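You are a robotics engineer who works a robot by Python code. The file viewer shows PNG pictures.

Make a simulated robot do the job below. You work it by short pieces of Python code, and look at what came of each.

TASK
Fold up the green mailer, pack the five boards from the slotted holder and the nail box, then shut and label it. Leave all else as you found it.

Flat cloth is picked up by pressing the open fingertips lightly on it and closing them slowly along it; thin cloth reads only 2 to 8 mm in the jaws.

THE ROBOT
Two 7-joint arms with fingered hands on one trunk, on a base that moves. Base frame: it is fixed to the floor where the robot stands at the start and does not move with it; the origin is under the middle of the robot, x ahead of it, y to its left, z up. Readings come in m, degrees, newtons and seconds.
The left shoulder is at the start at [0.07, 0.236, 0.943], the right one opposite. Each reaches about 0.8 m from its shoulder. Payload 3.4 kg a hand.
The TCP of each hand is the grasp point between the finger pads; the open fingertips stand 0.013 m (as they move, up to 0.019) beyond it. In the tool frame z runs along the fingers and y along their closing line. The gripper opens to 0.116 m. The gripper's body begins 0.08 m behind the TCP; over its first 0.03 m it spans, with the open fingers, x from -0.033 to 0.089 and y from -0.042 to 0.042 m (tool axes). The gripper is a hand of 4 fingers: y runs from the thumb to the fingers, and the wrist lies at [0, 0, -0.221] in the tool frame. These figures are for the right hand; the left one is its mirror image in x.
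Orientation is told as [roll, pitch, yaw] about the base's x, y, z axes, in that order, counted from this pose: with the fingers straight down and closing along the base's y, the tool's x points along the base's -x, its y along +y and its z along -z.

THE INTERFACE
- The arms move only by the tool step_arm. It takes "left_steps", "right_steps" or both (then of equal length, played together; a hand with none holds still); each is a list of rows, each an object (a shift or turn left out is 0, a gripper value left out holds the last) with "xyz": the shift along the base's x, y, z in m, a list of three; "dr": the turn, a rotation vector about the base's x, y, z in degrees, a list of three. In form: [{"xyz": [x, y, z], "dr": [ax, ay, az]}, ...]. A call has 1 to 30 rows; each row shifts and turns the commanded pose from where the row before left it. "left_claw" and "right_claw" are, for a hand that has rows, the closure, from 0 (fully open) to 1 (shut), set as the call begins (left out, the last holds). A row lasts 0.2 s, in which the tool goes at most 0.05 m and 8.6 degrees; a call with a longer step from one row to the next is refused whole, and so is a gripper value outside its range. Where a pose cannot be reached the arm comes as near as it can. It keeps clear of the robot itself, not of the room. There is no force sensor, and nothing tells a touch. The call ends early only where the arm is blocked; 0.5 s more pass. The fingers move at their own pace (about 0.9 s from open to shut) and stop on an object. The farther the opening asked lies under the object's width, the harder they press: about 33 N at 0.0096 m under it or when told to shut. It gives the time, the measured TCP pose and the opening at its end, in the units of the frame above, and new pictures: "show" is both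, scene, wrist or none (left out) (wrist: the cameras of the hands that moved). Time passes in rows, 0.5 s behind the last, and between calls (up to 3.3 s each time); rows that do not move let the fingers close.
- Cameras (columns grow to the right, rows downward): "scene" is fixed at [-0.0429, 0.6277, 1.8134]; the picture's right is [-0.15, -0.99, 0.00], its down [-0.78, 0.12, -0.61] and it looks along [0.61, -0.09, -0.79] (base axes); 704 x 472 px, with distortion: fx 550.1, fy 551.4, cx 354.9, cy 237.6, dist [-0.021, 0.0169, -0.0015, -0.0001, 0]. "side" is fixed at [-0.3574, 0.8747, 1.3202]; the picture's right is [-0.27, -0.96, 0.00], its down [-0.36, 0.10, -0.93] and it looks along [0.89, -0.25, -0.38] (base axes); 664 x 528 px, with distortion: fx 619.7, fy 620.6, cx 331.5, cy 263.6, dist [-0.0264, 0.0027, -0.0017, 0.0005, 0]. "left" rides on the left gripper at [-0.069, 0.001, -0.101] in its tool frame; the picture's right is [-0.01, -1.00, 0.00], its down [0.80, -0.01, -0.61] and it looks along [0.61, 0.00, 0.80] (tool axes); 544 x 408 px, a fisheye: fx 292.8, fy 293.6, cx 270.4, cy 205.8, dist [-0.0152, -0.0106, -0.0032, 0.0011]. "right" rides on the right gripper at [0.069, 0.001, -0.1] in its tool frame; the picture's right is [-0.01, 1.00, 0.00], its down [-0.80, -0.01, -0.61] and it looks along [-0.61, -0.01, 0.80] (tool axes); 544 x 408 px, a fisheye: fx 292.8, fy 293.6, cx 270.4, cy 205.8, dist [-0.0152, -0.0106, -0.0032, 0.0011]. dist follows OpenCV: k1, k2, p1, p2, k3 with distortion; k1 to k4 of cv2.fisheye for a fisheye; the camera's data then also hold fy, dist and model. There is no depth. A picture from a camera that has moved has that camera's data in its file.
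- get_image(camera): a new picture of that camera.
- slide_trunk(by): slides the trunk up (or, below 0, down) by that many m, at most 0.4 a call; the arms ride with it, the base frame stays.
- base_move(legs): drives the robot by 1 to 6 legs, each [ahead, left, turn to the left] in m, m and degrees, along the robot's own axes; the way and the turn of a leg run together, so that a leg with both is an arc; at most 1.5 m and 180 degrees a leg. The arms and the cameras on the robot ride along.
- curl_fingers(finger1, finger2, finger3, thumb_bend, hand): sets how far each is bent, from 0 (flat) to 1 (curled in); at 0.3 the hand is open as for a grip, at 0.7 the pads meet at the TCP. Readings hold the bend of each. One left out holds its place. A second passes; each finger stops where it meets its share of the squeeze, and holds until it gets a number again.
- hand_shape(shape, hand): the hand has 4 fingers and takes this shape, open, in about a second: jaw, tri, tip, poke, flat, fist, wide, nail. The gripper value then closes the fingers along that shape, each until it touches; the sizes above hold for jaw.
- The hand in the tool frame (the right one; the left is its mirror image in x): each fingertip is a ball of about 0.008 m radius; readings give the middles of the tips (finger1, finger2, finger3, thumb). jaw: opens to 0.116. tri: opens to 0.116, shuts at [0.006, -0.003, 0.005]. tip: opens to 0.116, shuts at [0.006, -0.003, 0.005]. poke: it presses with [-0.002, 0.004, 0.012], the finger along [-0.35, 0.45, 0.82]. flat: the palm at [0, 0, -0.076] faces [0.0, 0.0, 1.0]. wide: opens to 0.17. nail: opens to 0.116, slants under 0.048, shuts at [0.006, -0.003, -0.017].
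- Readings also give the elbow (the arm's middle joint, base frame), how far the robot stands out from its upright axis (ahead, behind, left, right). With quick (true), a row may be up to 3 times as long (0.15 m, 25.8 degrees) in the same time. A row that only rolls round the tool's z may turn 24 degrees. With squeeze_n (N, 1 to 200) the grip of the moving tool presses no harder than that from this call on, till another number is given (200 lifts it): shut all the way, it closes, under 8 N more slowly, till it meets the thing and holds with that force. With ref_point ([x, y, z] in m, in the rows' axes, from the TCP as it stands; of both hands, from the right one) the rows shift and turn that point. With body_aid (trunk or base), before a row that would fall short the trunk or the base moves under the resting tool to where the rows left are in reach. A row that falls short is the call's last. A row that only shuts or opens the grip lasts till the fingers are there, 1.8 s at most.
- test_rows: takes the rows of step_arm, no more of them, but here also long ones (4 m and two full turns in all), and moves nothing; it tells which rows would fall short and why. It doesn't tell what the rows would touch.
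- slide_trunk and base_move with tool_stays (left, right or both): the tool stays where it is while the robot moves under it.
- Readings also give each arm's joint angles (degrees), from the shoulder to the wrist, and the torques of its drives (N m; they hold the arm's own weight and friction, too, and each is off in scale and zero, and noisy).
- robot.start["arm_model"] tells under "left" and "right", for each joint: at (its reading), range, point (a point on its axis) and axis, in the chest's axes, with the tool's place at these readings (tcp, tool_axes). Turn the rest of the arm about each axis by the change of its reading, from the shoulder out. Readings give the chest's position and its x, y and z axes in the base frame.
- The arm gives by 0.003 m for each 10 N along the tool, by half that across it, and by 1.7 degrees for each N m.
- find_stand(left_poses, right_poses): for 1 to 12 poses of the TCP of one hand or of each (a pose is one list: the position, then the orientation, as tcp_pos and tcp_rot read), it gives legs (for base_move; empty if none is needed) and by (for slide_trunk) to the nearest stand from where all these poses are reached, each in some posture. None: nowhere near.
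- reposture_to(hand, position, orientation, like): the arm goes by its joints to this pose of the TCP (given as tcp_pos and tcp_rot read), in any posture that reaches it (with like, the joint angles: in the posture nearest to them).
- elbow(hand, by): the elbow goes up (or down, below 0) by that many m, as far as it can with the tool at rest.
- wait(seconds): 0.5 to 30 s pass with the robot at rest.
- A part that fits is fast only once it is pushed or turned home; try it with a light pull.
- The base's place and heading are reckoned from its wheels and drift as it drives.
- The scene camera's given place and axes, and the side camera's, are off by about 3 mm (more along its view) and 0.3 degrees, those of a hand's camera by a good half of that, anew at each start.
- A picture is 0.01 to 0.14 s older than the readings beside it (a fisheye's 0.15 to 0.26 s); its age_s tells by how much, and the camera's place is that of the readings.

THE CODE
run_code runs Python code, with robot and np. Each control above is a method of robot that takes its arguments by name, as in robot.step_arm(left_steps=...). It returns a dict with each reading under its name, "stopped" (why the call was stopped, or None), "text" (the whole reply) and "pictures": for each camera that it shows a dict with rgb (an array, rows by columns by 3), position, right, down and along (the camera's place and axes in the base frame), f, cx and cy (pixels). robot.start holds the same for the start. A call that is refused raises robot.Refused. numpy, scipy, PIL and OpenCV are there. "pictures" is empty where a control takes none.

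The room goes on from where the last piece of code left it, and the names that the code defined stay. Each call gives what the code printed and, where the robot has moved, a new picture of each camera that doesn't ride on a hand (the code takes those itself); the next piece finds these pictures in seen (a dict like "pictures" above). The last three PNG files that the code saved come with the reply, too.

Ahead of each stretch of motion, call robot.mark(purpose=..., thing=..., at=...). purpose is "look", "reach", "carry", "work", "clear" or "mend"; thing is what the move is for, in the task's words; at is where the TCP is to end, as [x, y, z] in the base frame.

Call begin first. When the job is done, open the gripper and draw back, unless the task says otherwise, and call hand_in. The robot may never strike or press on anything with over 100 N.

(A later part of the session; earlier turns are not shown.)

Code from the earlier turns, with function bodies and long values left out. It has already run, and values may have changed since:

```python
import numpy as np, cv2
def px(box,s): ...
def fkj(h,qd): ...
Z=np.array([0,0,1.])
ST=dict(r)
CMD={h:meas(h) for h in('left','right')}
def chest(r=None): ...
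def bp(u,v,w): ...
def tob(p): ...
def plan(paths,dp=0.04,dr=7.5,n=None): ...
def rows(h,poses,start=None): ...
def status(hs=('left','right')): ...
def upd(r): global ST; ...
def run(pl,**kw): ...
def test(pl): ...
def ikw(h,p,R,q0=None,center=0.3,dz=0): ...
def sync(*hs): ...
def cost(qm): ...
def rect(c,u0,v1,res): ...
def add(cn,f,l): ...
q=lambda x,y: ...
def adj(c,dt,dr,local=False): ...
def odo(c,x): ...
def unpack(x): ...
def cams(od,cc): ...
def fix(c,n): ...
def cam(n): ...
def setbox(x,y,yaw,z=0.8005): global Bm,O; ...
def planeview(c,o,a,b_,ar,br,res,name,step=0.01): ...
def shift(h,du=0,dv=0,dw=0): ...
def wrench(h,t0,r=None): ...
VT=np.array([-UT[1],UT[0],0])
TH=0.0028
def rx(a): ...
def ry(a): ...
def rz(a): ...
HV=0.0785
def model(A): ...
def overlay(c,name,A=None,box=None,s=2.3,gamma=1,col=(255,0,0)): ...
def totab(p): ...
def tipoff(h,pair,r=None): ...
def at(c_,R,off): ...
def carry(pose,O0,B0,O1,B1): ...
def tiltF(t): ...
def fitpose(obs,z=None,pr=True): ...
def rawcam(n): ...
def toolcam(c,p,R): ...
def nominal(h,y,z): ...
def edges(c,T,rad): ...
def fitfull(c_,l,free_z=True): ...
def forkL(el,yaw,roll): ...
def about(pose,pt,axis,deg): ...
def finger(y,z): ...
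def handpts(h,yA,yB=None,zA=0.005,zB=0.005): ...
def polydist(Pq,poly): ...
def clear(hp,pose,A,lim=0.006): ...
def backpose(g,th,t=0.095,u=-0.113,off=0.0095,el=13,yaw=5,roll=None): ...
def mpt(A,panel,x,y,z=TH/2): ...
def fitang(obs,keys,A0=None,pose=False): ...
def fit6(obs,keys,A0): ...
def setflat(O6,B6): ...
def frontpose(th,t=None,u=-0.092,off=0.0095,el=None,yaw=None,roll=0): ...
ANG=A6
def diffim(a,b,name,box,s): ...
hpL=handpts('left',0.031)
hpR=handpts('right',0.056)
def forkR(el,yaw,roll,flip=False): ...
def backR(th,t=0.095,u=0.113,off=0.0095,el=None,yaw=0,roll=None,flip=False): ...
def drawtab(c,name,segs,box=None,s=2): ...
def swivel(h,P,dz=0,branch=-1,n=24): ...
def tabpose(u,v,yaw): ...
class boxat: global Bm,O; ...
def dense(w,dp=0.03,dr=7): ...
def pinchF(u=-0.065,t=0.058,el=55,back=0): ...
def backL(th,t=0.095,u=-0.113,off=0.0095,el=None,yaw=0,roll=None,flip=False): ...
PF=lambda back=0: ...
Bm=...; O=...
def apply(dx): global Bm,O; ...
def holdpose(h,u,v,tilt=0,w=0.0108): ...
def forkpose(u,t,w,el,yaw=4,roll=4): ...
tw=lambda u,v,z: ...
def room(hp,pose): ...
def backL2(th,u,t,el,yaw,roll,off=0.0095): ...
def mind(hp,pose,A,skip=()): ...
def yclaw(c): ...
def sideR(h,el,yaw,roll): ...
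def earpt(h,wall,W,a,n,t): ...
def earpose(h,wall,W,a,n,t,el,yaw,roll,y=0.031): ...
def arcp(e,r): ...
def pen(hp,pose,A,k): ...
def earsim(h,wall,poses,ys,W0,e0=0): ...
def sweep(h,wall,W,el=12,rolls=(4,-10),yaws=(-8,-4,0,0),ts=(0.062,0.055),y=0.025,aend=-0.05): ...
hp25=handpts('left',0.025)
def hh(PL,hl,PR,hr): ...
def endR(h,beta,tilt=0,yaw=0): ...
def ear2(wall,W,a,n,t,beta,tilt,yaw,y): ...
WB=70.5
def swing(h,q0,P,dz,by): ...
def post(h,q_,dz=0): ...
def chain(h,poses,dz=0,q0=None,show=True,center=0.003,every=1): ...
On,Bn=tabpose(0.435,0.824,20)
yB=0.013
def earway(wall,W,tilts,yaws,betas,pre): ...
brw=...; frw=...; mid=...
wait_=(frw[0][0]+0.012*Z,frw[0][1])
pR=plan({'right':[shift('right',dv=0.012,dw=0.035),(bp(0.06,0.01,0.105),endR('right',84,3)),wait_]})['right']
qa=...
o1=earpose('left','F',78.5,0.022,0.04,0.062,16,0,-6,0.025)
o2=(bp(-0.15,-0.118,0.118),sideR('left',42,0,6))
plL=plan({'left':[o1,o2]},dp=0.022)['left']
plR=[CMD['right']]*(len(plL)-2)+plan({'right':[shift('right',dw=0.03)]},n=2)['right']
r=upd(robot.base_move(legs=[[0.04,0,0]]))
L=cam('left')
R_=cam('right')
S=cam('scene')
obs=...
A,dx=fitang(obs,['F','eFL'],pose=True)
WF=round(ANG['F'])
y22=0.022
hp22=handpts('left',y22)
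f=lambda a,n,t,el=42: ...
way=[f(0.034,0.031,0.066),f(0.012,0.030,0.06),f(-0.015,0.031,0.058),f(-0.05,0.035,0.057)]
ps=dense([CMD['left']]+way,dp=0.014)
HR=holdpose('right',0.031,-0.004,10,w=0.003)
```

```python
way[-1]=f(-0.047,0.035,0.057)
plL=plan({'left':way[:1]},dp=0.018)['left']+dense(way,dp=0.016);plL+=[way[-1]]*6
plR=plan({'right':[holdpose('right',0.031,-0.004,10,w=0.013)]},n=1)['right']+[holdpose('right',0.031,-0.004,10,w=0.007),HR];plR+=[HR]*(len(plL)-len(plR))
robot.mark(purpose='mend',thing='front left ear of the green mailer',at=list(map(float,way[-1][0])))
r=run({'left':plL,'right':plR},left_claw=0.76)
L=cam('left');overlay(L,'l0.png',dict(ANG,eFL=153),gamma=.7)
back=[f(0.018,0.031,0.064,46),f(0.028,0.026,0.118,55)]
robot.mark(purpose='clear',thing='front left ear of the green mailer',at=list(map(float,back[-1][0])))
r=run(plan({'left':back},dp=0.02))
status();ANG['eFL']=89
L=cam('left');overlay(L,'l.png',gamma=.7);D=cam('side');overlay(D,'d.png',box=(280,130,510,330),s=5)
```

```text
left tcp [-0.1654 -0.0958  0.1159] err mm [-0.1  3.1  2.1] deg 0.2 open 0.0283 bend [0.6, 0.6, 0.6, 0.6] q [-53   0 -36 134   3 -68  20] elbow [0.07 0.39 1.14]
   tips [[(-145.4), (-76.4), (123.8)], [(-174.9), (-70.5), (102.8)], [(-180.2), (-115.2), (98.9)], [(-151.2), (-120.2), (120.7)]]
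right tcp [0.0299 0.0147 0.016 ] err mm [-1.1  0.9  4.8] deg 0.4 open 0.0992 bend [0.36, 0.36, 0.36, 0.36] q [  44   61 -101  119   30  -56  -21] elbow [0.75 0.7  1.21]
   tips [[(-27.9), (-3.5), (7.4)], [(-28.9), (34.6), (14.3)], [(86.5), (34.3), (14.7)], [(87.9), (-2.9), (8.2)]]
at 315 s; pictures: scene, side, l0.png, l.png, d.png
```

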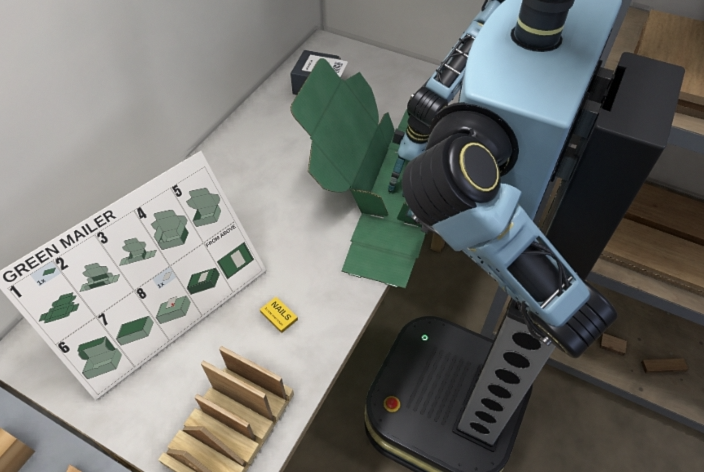

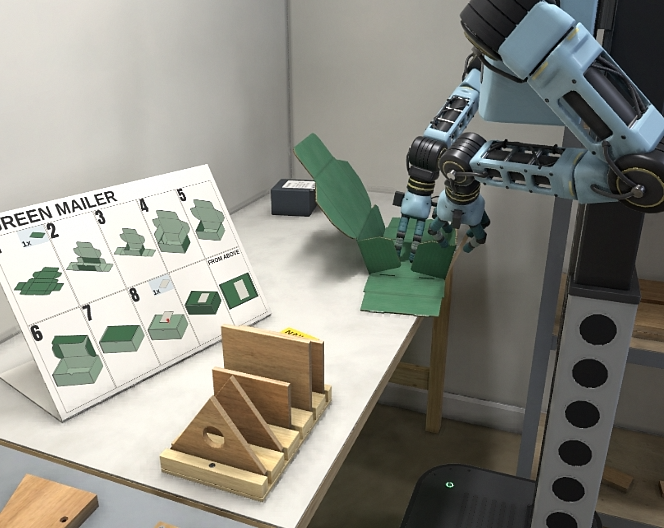

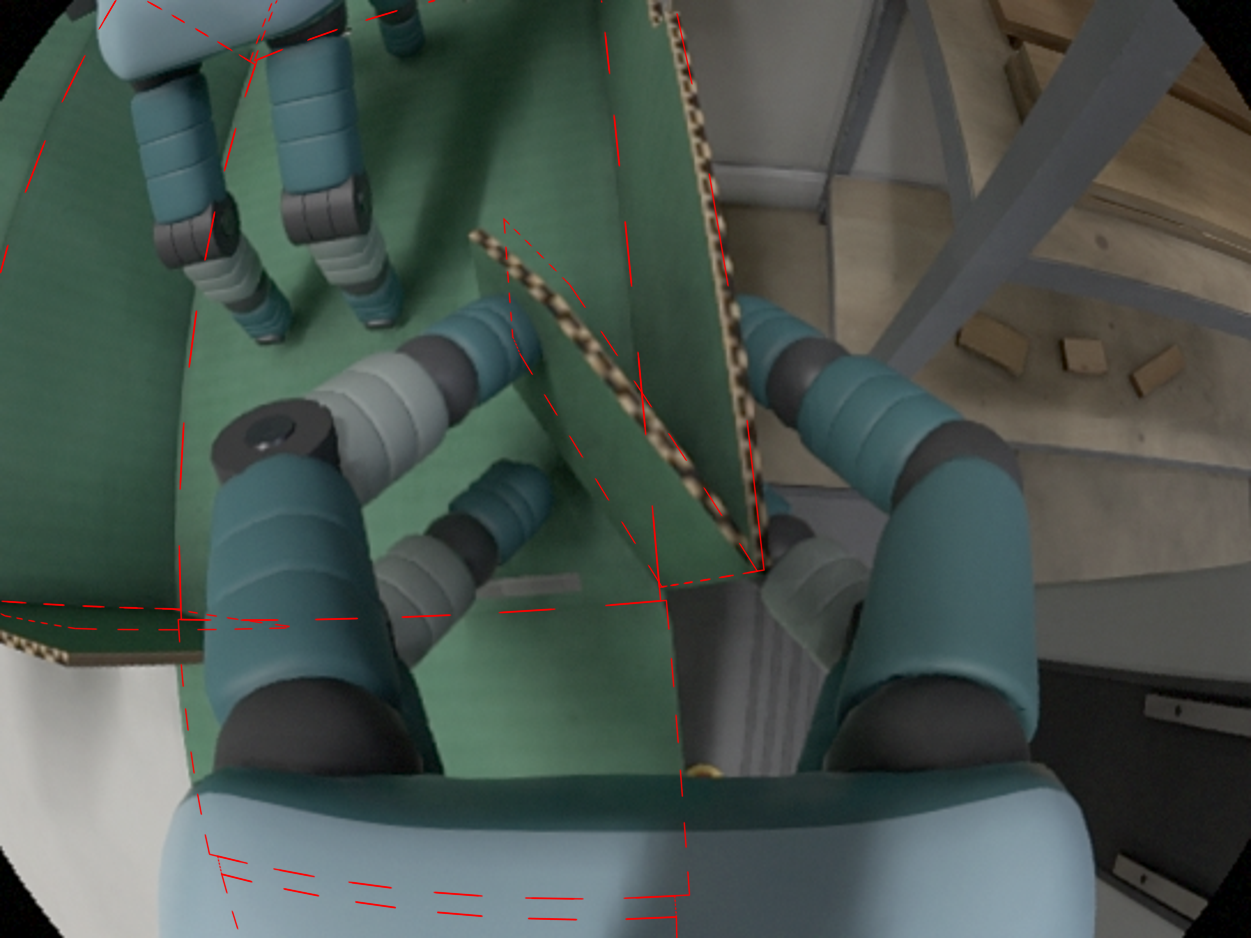

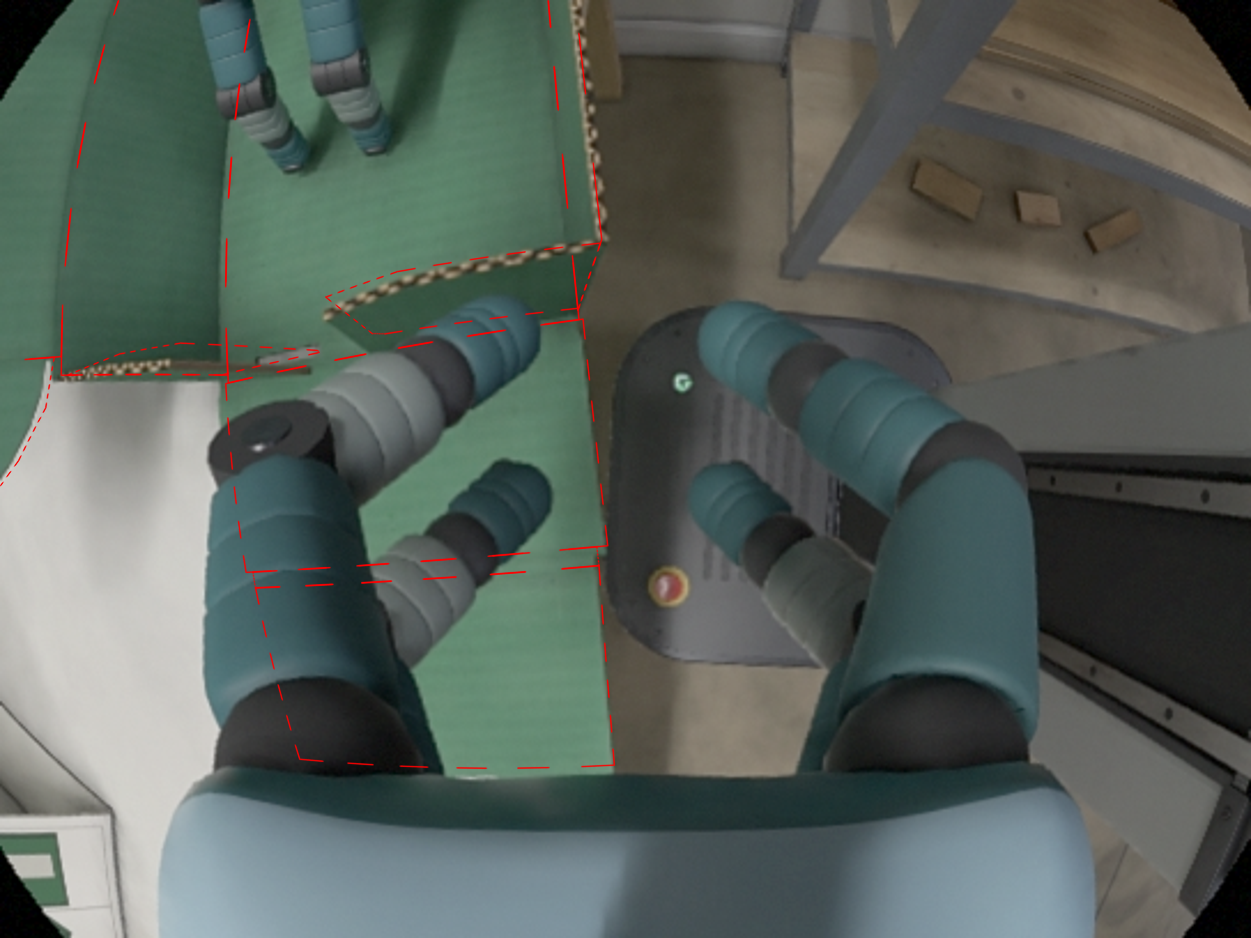

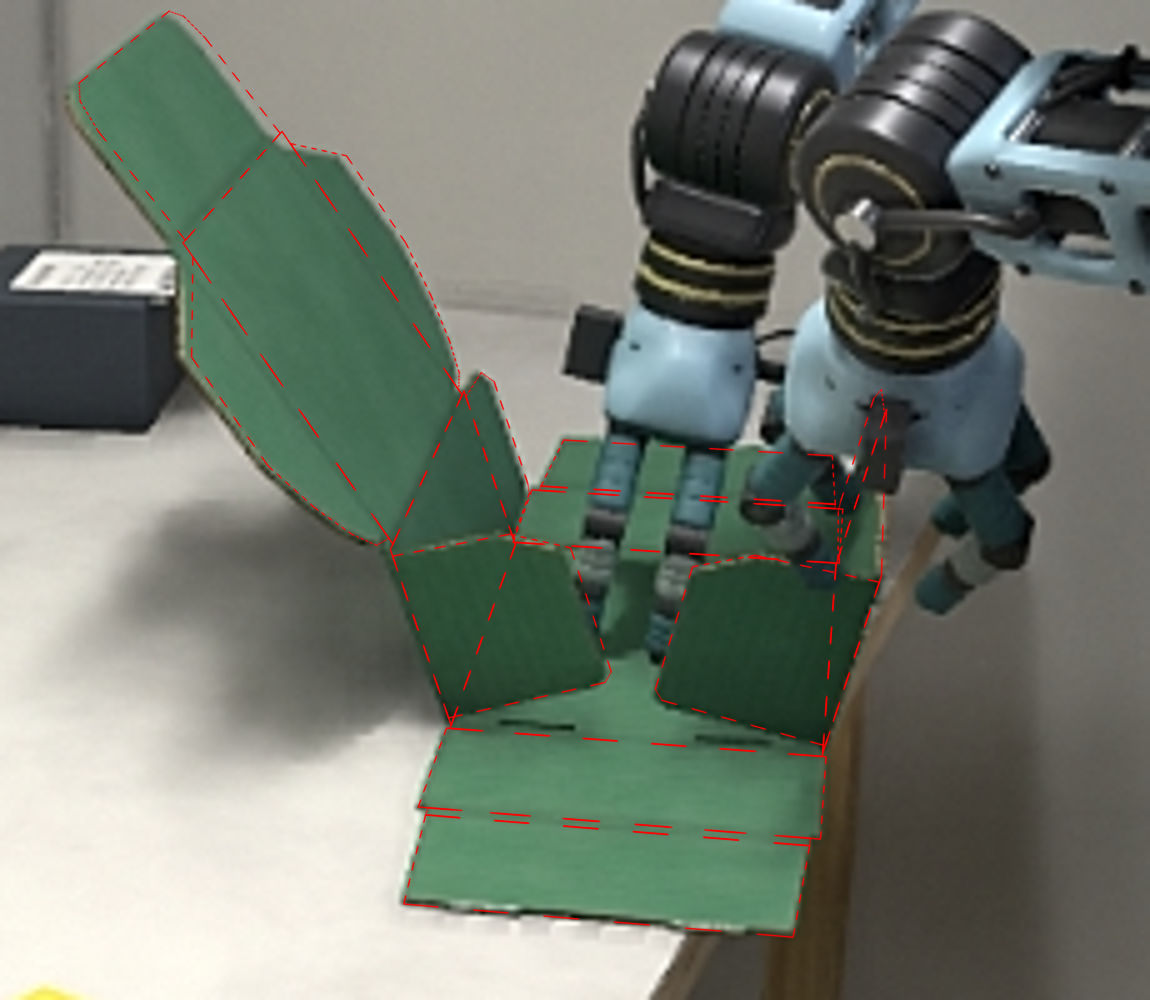

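```python
A,_=fitang([(L,q(328,317),'eFL',(-0.191,-0.143,0.0014)),(L,q(170,366),'eBL',(-0.191,0.143,0.0014)),(L,q(308,371),'eBL',(-0.191,0.086,0.0014)),(L,q(60,378),'eBL',(-0.1165,0.158,0.0014)),(L,q(603,243),'F',(-0.1165,-0.161,0.0014))],['F','B','eFL','eBL']);ANG.update(A)
PF=lambda back=0:pinchF(u=-0.04,t=0.056,el=72,back=back)
plL=plan({'left':[(bp(-0.11,-0.098,0.125),PF()[1]),PF(0.05),PF()]},dp=0.025)['left']
print([clear(hpL,P,ANG) for P in plL]);qa=chain('left',plL,every=3)
with boxat(On,Bn): P2=PF()
chain('left',dense([PF(),P2]),q0=qa,every=9)
plR=plan({'right':[shift('right',du=0.01,dw=0.04),(bp(0.075,0.0,0.1),endR('right',82,3)),wait_]})['right']
print([clear(hpR,P,ANG) for P in plR]);chain('right',plR,every=2)
plL=[CMD['left']]*2+plL;plR+=[plR[-1]]*(len(plL)-len(plR))
print([hh(a,hpL,b,hpR) for a,b in zip(plL,plR)]);test({'left':plL,'right':plR})
```

```text
{'F': np.float64(76.9), 'B': np.float64(68.2), 'eFL': np.float64(84.4), 'eBL': np.float64(80.7)} [] res [-0.   0.  -0.9  0.6  0.9 -0.7  2.3 -0.7 -0.1 -1.8]
['', '', '', '', '', '', '', '']
   [-0.113 -0.098  0.124] [-54 -13 -54 121 -41 -67  41] 0.0 elbow [0.14 0.39 1.15] wrist [0.33 0.63 1.13] 
   [-0.055 -0.102  0.101] [-46 -19 -56 105 -45 -66  50] 0.0 elbow [0.17 0.42 1.13] wrist [0.39 0.63 1.11] 
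   [-0.042 -0.092  0.061] [-39 -20 -53  95 -42 -62  53] 0.0 elbow [0.17 0.45 1.12] wrist [0.4  0.64 1.07] 
   [-0.067 -0.067  0.061] [-39 -18 -51  99 -43 -63  61] 0.0 elbow [0.16 0.44 1.11] wrist [0.38 0.66 1.07] 
['', '', '', '', '', '']
   [0.055 0.008 0.072] [ 50  73 -99 127  44 -56 -32] 0.0 elbow [0.78 0.67 1.25] wrist [0.55 0.79 1.09] shelf 49
   [ 0.106 -0.008  0.104] [ 55  87 -97 125  73 -49 -64] 0.0 elbow [0.8  0.62 1.29] wrist [0.64 0.81 1.12] shelf 36
   [ 0.171 -0.024  0.111] [  56   93  -97  111  103  -51 -105] 0.0 elbow [0.8  0.6  1.31] wrist [0.74 0.83 1.12] shelf 29
['f1tip-f1dist 127', 'f1tip-f1dist 137', 'f1tip-f1dist 138', 'f1tip-f1tip 151', 'f1tip-f1tip 166', 'f1tip-f1tip 179', 'f1tip-f1tip 159', 'f1tip-f1tip 143', 'f1dist-f1tip 139', 'cam-f1dist 126']
left hand would fall short: row 5 (row 5: the arm would meet the robot's body; short by 0.008 m and 3.0 degrees; another posture of the arm reaches the last pose; with body_aid the robot looks for a place from which the rows are in reach)
left fingertips at the last pose, as now bent (base frame): [[0.82, 0.287, 0.868], [0.789, 0.306, 0.857], [0.769, 0.268, 0.847], [0.799, 0.25, 0.859]]
right fingertips at the last pose, as now bent (base frame): [[0.953, 0.237, 0.927], [0.965, 0.273, 0.929], [1.067, 0.243, 0.886], [1.057, 0.206, 0.884]]
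at 315 s; pictures: scene, side
```

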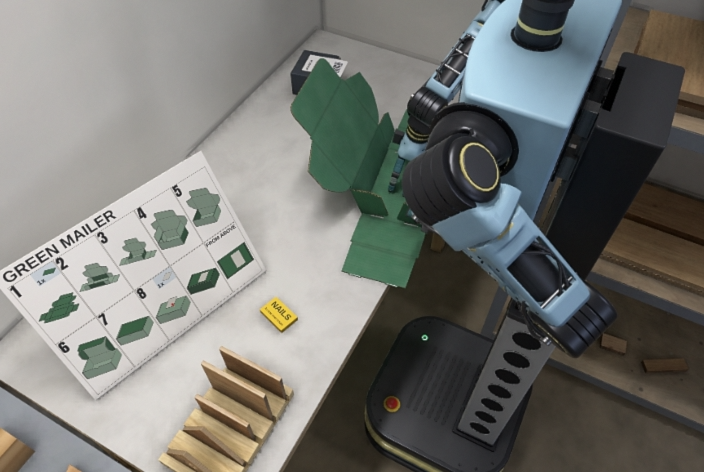

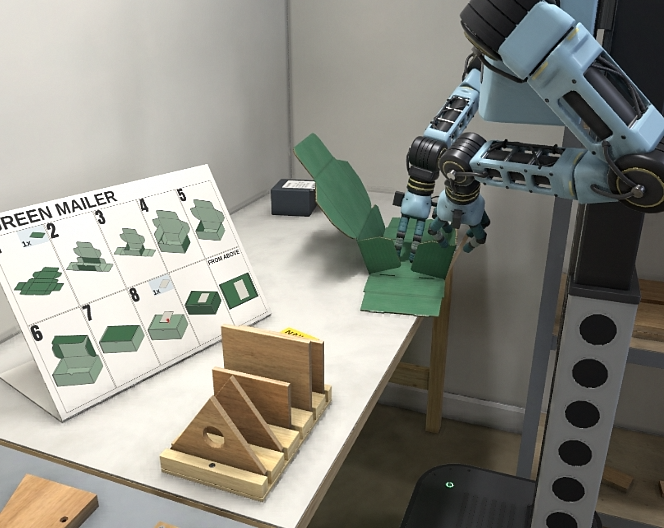

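```python
def PF(back=0,el=64,u=-0.045,t=0.056,F=None,tilt=0):
    F=ANG['F'] if F is None else F;R=sideR('left',el,0,0);R=Bm@rx(tilt)@Bm.T@R
    p,R=at(np.array([0,-HV,TH/2])+rx(-F)@np.array([u,-t,0]),R,np.array([0,0,.005]));return (p+back*Z,R)
w1=(bp(-0.11,-0.098,0.118),sideR('left',58,0,3))
plL=plan({'left':[w1,(PF(0.05)[0]+Bm@np.array([-0.008,-0.006,0]),PF()[1]),PF()]},dp=0.025)['left']
print([clear(hpL,P,ANG) for P in plL]);qa=chain('left',plL,every=3)
plL=[CMD['left']]*2+plL;plR=plR[:6]+[plR[5]]*(len(plL)-6)
print([hh(a,hpL,b,hpR) for a,b in zip(plL,plR)])
tt=robot.test_rows(left_steps=rows('left',plL),right_steps=rows('right',plR))['text'];print(tt[:300])
if 'every row is in reach' in tt:
    robot.mark(purpose='reach',thing='front wall of the green mailer',at=list(map(float,PF()[0])))
    r=run({'left':plL,'right':plR},left_claw=0.6,right_claw=0.91);status();print(post('right',ST['right_joint angles']))
    L=cam('left');overlay(L,'l.png',gamma=.7);R_=cam('right');overlay(R_,'r.png',gamma=.8)
```

```text
['', '', '', '', '', '', '']
   [-0.096 -0.098  0.116] [-47 -12 -46 122 -14 -72  33] 0.0 elbow [0.13 0.41 1.13] wrist [0.29 0.67 1.11] 
   [-0.051 -0.094  0.083] [-39 -18 -48 106 -20 -71  42] 0.0 elbow [0.16 0.45 1.11] wrist [0.35 0.68 1.08] 
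   [-0.047 -0.091  0.06 ] [-36 -18 -46 101 -18 -67  43] 0.0 elbow [0.16 0.46 1.1 ] wrist [0.36 0.69 1.06] 
['f1tip-f1dist 127', 'f1tip-f1dist 137', 'f1tip-f1dist 133', 'f1tip-f1tip 140', 'f1tip-f1tip 149', 'f1tip-f1tip 160', 'f1tip-f1tip 142', 'f1tip-f1tip 142', 'cam-f1dist 139']
every row is in reach
left fingertips at the last pose, as now bent (base frame): [[0.815, 0.292, 0.866], [0.785, 0.307, 0.849], [0.765, 0.268, 0.849], [0.794, 0.253, 0.866]]
right fingertips at the last pose, as now bent (base frame): [[0.953, 0.237, 0.927], [0.965, 0.273, 0.929], [1.067, 0.243, 0.
left tcp [-0.0478 -0.088   0.0629] err mm [-0.6  3.1  2.5] deg 0.3 open 0.0456 bend [0.54, 0.54, 0.54, 0.55] q [-20  -5 -57 103  -8 -72  61] elbow [0.1  0.51 1.06]
   tips [[(-28.2), (-57.1), (66.3)], [(-62.6), (-56.8), (50.1)], [(-62.4), (-118.6), (50.3)], [(-29.2), (-119.8), (66.0)]]
right tcp [ 0.1708 -0.0221  0.1105] err mm [-0.1  1.6 -0.3] deg 0.3 open 0.0114 bend [0.67, 0.67, 0.67, 0.66] q [  54   94  -95  112  103  -50 -104] elbow [0.8  0.6  1.31]
   tips [[(161.2), (-42.8), (109.4)], [(153.8), (-5.5), (111.6)], [(178.0), (-0.9), (103.5)], [(184.3), (-38.6), (100.9)]]
30
at 319 s; pictures: scene, side, l.png, r.png
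```

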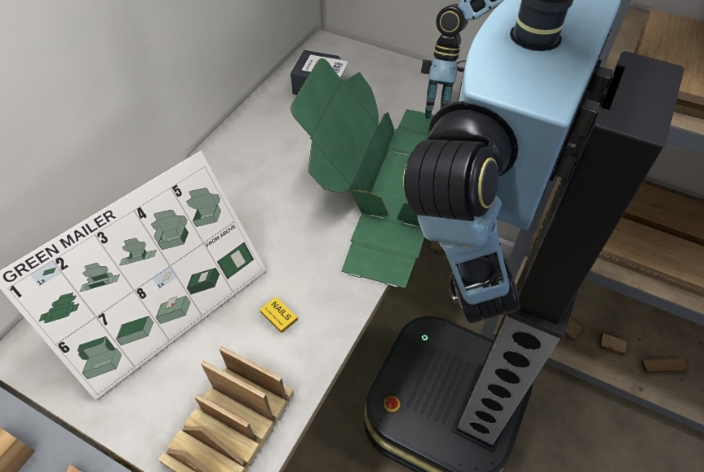

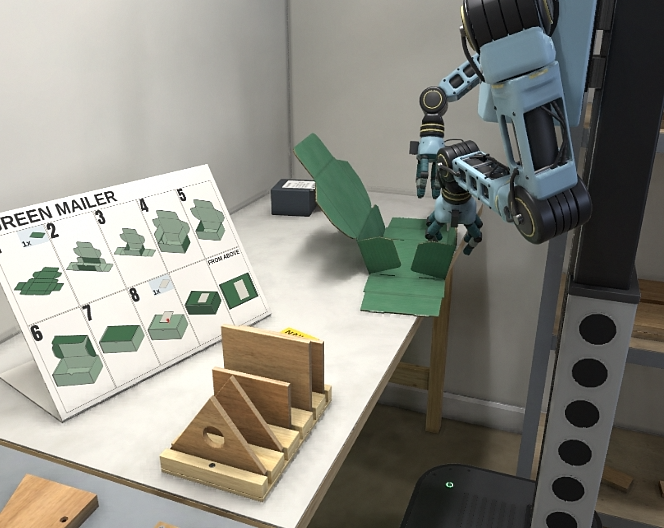

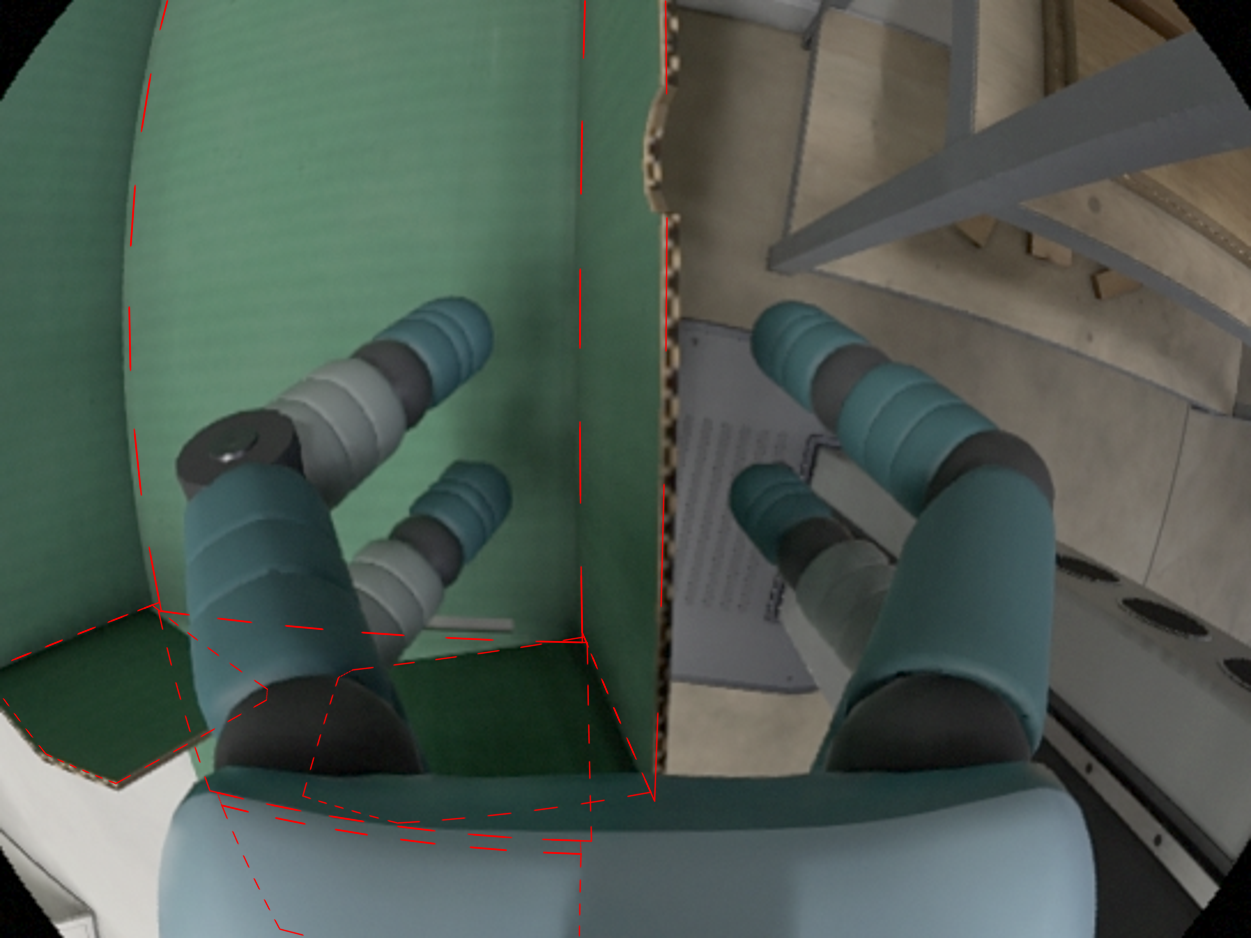

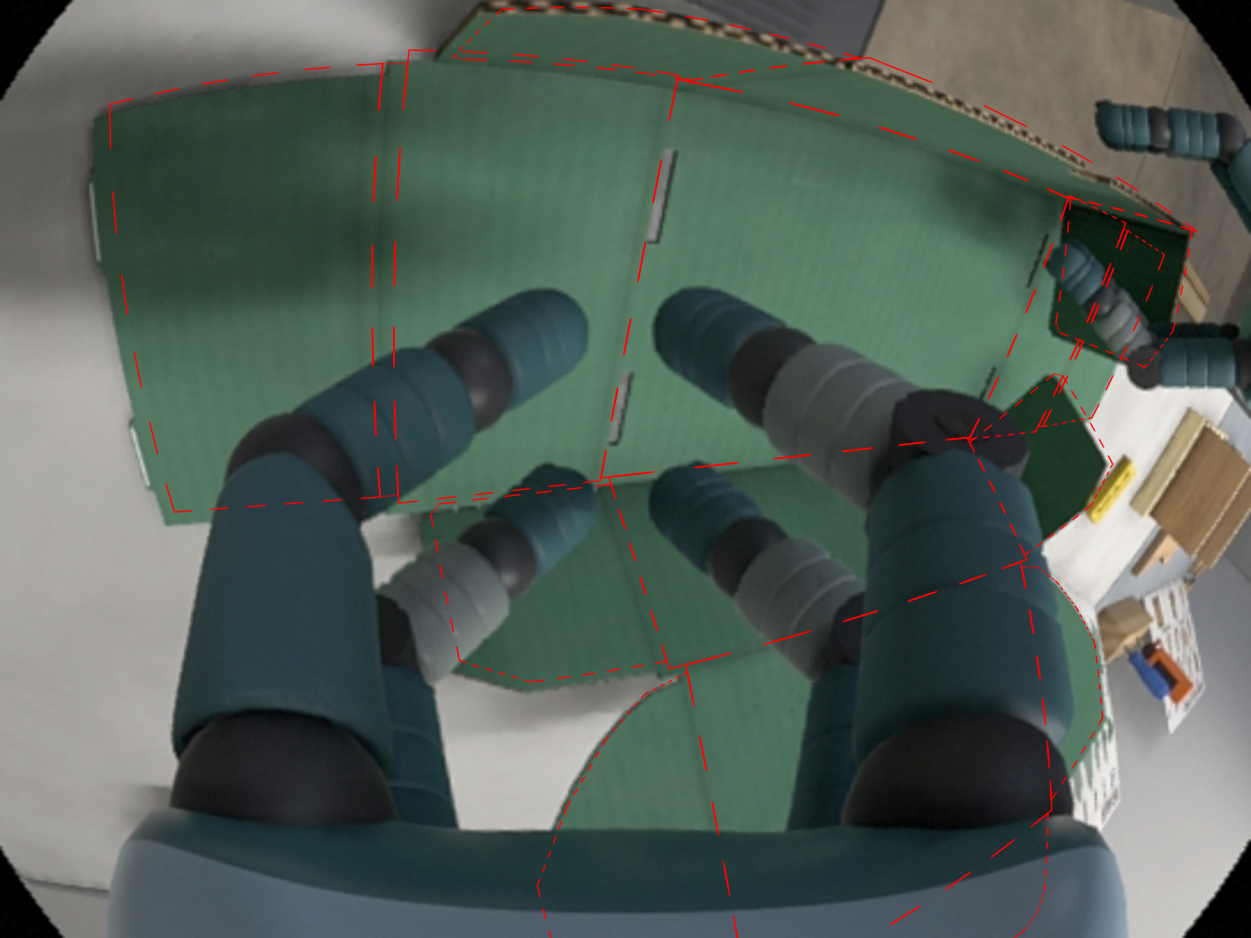

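```python
robot.mark(purpose='work',thing='front wall of the green mailer',at=list(map(float,CMD['left'][0])))
r=upd(robot.step_arm(left_steps=[{'xyz':[0,0,0]}],left_claw=1.0))
O0,B0=O.copy(),Bm.copy();y0=np.degrees(np.arctan2(Bm[1,0],Bm[0,0]));y1=np.degrees(np.arctan2(Bn[1,0],Bn[0,0]))
PL=CMD['left'];pl=[]
for f_ in (0.15,0.4,0.65,0.88,1.0):
    pl.append(carry(PL,O0,B0,O0+(On-O0)*f_,rz(y0+(y1-y0)*f_)))
pl.append((pl[-1][0]-0.004*Z,pl[-1][1]));test({'left':pl})
robot.mark(purpose='carry',thing='green mailer',at=list(map(float,pl[-1][0])))
r=run({'left':pl});O,Bm=On,Bn;ANG['F']=80
status()
L=cam('left');overlay(L,'l.png',gamma=.7);R_=cam('right');overlay(R_,'r.png',gamma=.8);S=cam('scene');overlay(S,'s.png',box=(240,60,460,300),s=5)
```

```text
every row is in reach
left fingertips at the last pose, as now bent (base frame): [[0.797, 0.314, 0.862], [0.765, 0.328, 0.846], [0.76, 0.313, 0.846], [0.792, 0.3, 0.863]]
left tcp [-0.0471 -0.0901  0.0621] err mm [0.1 1.1 5.7] deg 0.4 open 0.0035 bend [0.72, 0.71, 0.72, 0.68] q [-24  -3 -53 107 -11 -70  67] elbow [0.09 0.5  1.06]
   tips [[(-28.0), (-86.2), (66.5)], [(-62.8), (-83.0), (51.2)], [(-62.8), (-95.1), (50.8)], [(-28.9), (-97.9), (67.5)]]
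right tcp [ 0.2003 -0.0894  0.1098] err mm [-0.1  0.8 -1. ] deg 0.3 open 0.0114 bend [0.67, 0.67, 0.67, 0.66] q [  54   94  -95  112  103  -50 -105] elbow [0.8  0.61 1.32]
   tips [[(187.3), (-108.2), (108.7)], [(186.4), (-70.1), (110.9)], [(211.1), (-69.8), (102.8)], [(210.9), (-108.0), (100.2)]]
at 322 s; pictures: scene, side, l.png, r.png, s.png
```

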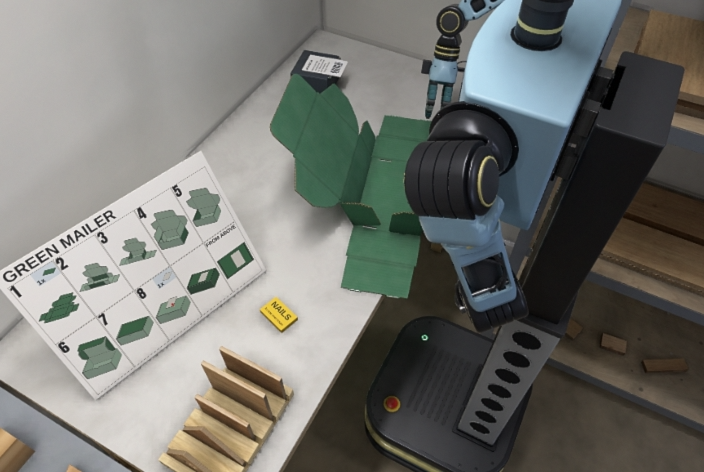

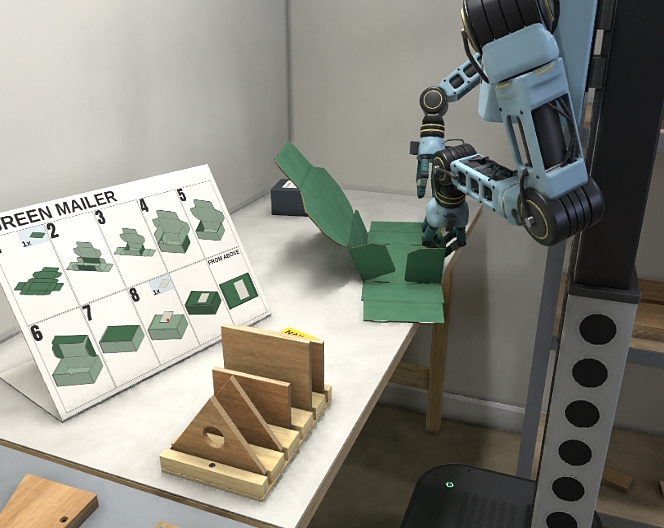

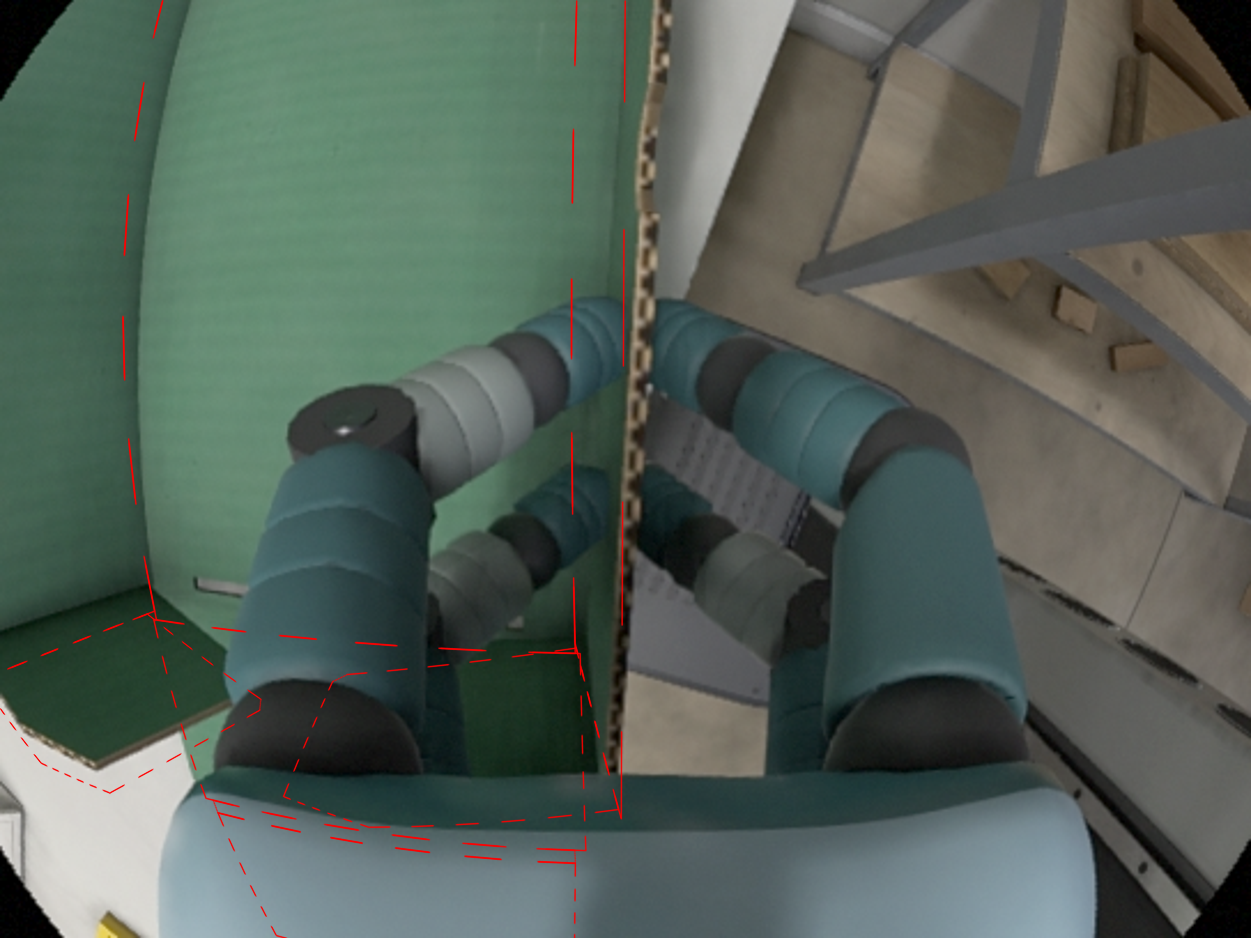

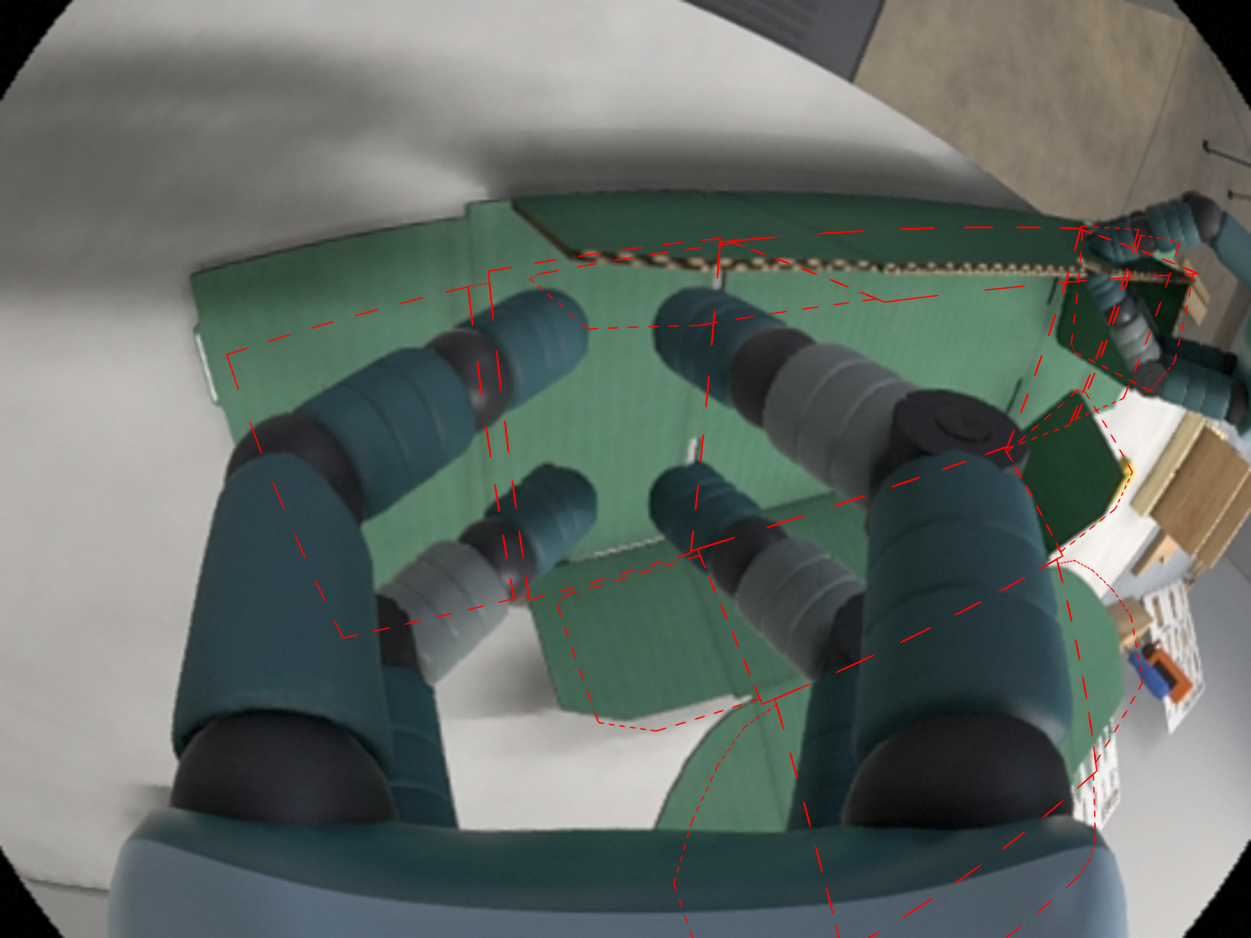

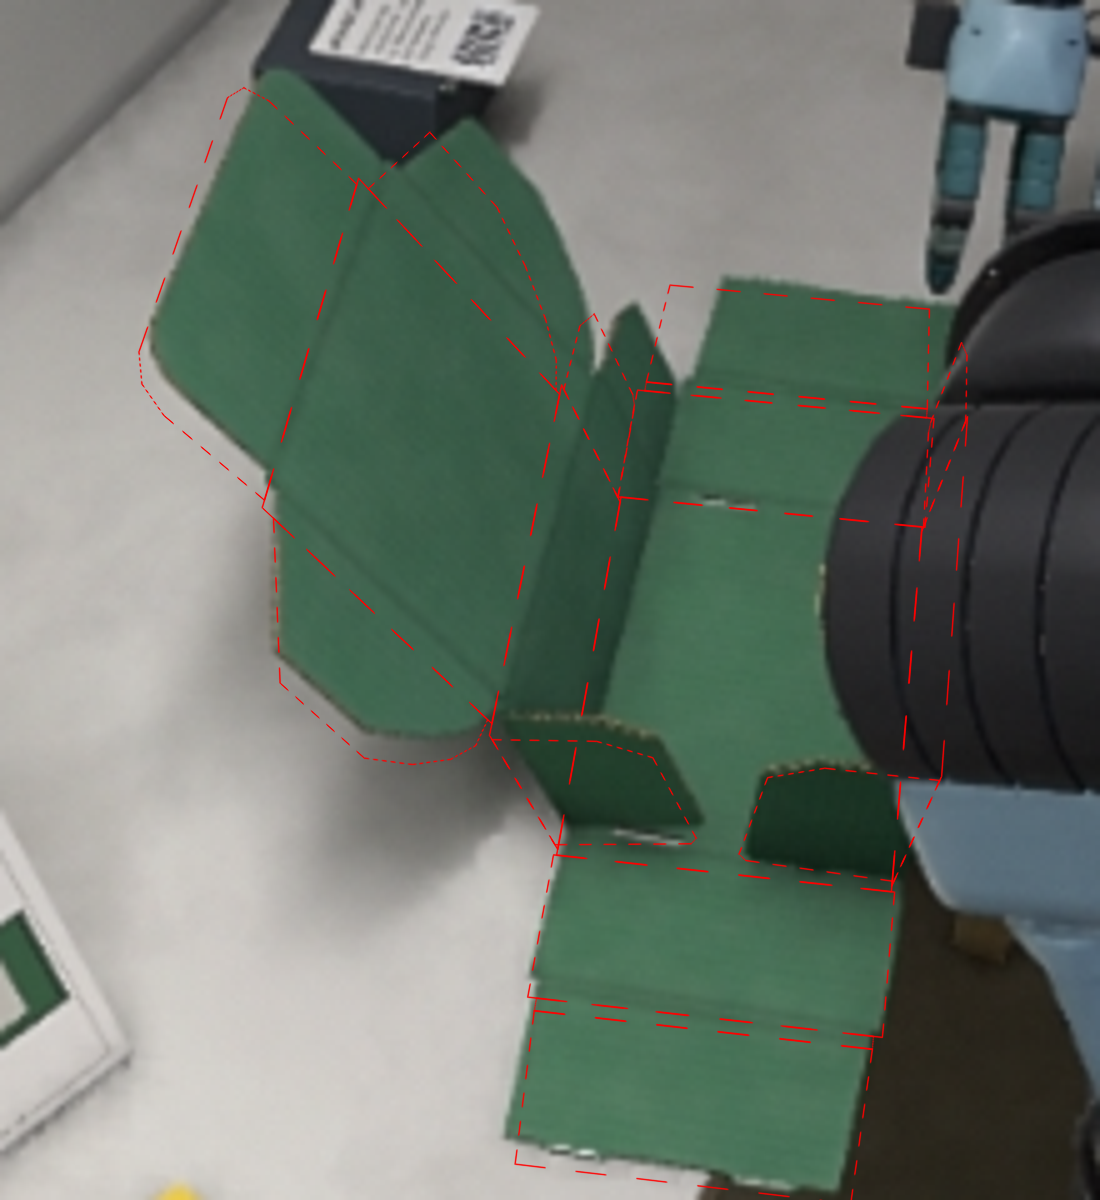

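```python
s5=px((240,60),5)
obs=[(S,s5(506,1138),'iL',(-0.2905,0.0725)),(S,s5(838,1190),'iL',(-0.2905,-0.0725)),(S,s5(724,277),'iR',(0.2905,0.0725)),(R_,q(192,275),'iR',(0.2905,-0.0725)),(R_,q(466,203),'oR',(0.2025,-0.08)),(L,q(196,583),'base',(-0.114,0.058)),(R_,q(572,255),'eFR',(0.191,-0.143,0.0014)),(R_,q(560,707),'eBR',(0.191,0.143,0.0014))]
A,dx=fitang(obs,['F','B'],pose=True);ANG.update(A);apply(dx)
hp49=handpts('left',0.049)
HLr=sideR('left',89.9,0,0);HL=at((-0.058,0,0.002),HLr,np.array([0,0,.005]));HL0=at((-0.058,0,0.016),HLr,np.array([0,0,.005]))
up=(CMD['left'][0]+0.05*Z+Bm@np.array([-0.005,0.004,0]),sideR('left',68,0,0));ov=at((-0.058,-0.012,0.10),sideR('left',84,0,0),np.array([0,0,.005]))
pl=[CMD['left']]+plan({'left':[up,ov,HL0]},dp=0.028)['left']+dense([HL0,HL],dp=0.005)
print([clear(hp49,P,dict(ANG,F=77),0.004) for P in pl[:-3]]);chain('left',pl,every=4)
tt=robot.test_rows(left_steps=rows('left',pl))['text'];print(tt[:200])
```

```text
{'F': np.float64(83.1), 'B': np.float64(56.2)} [  8.5 -11.8  -3.3] res [ 0.4 -0.3  0.2  0.5 -0.2 -0.4 -0.4  0.5  1.9 -0.1  1.  -2.   0.3 -0.  -0.1  0.6]
box at [0.447  0.8158 0.8005] 16.7
['', '', '', '', '', '', '', '', '']
   [-0.057 -0.053  0.106] [-16  -9 -54 109 -12 -92  64] 0.0 elbow [0.13 0.53 1.06] wrist [0.35 0.73 1.12] 
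   [-0.058 -0.004  0.046] [ -3 -16 -49  86 -12 -94  65] 0.0 elbow [0.15 0.59 1.06] wrist [0.39 0.79 1.07] 
   [-0.058 -0.     0.007] [  0 -16 -49  76 -10 -89  67] 0.0 elbow [0.15 0.61 1.06] wrist [0.39 0.8  1.03] 
every row is in reach
left fingertips at the last pose, as now bent (base frame): [[0.819, 0.391, 0.804], [0.784, 0.408, 0.805], [0.78, 0.396, 0.805], [0.814, 0.38, 0.805]]
at 322 s; pictures: scene, side
```

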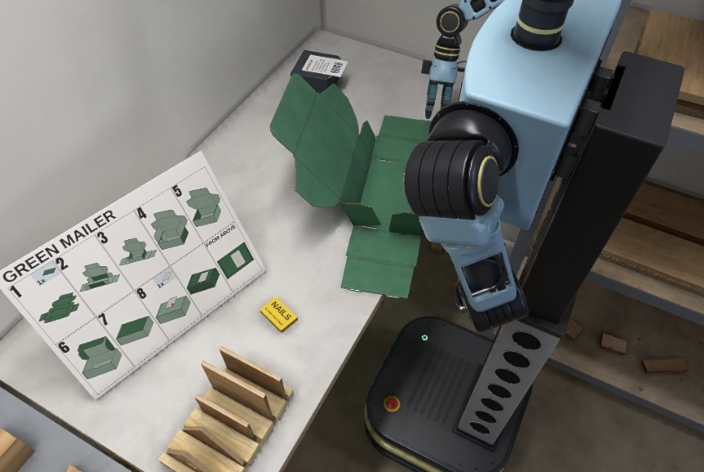

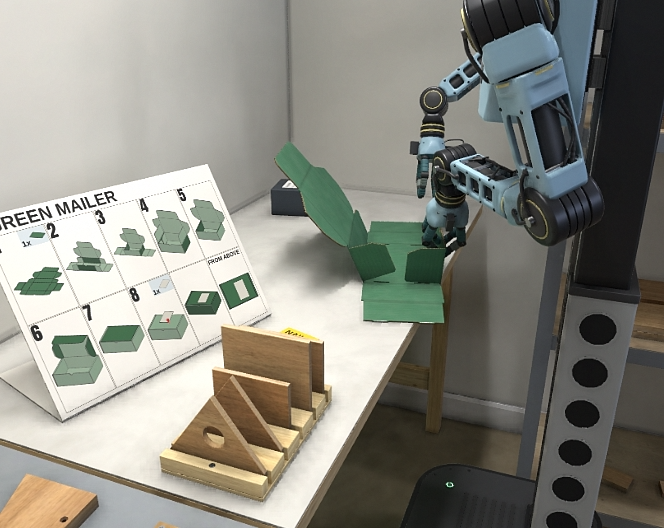

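```python
ANG.update(B=68,F=77)
HL=at((-0.058,0,-0.001),HLr,np.array([0,0,.005]))
pl=[CMD['left']]*2+plan({'left':[up,ov,HL0]},dp=0.03)['left']+dense([HL0,HL],dp=0.006)
robot.mark(purpose='reach',thing='floor of the green mailer',at=list(map(float,HL[0])))
r=run({'left':pl},left_claw=0.3);status()
L=cam('left');overlay(L,'l.png',gamma=.7);R_=cam('right');overlay(R_,'r.png',gamma=.8);D=cam('side');overlay(D,'d.png',box=(260,130,490,330),s=5)
```

```text
left tcp [-0.0565  0.0029  0.0152] err mm [ 1.5  2.9 11.2] deg 0.1 open 0.0799 bend [0.42, 0.42, 0.42, 0.42] q [ 20  -6 -71  77  17 -89  86] elbow [0.11 0.69 1.07]
   tips [[(-37.5), (51.7), (10.4)], [(-75.8), (51.8), (11.2)], [(-75.3), (-46.2), (11.1)], [(-37.4), (-45.0), (10.5)]]
right tcp [ 0.1951 -0.0675  0.11  ] err mm [-1.1 -0.4 -0.8] deg 0.3 open 0.0114 bend [0.67, 0.67, 0.67, 0.66] q [  53   94  -95  112  103  -50 -105] elbow [0.8  0.61 1.32]
   tips [[(183.2), (-87.0), (108.9)], [(180.1), (-49.1), (111.1)], [(204.6), (-47.2), (103.0)], [(206.8), (-85.4), (100.5)]]
at 327 s; pictures: scene, side, l.png, r.png, d.png
```

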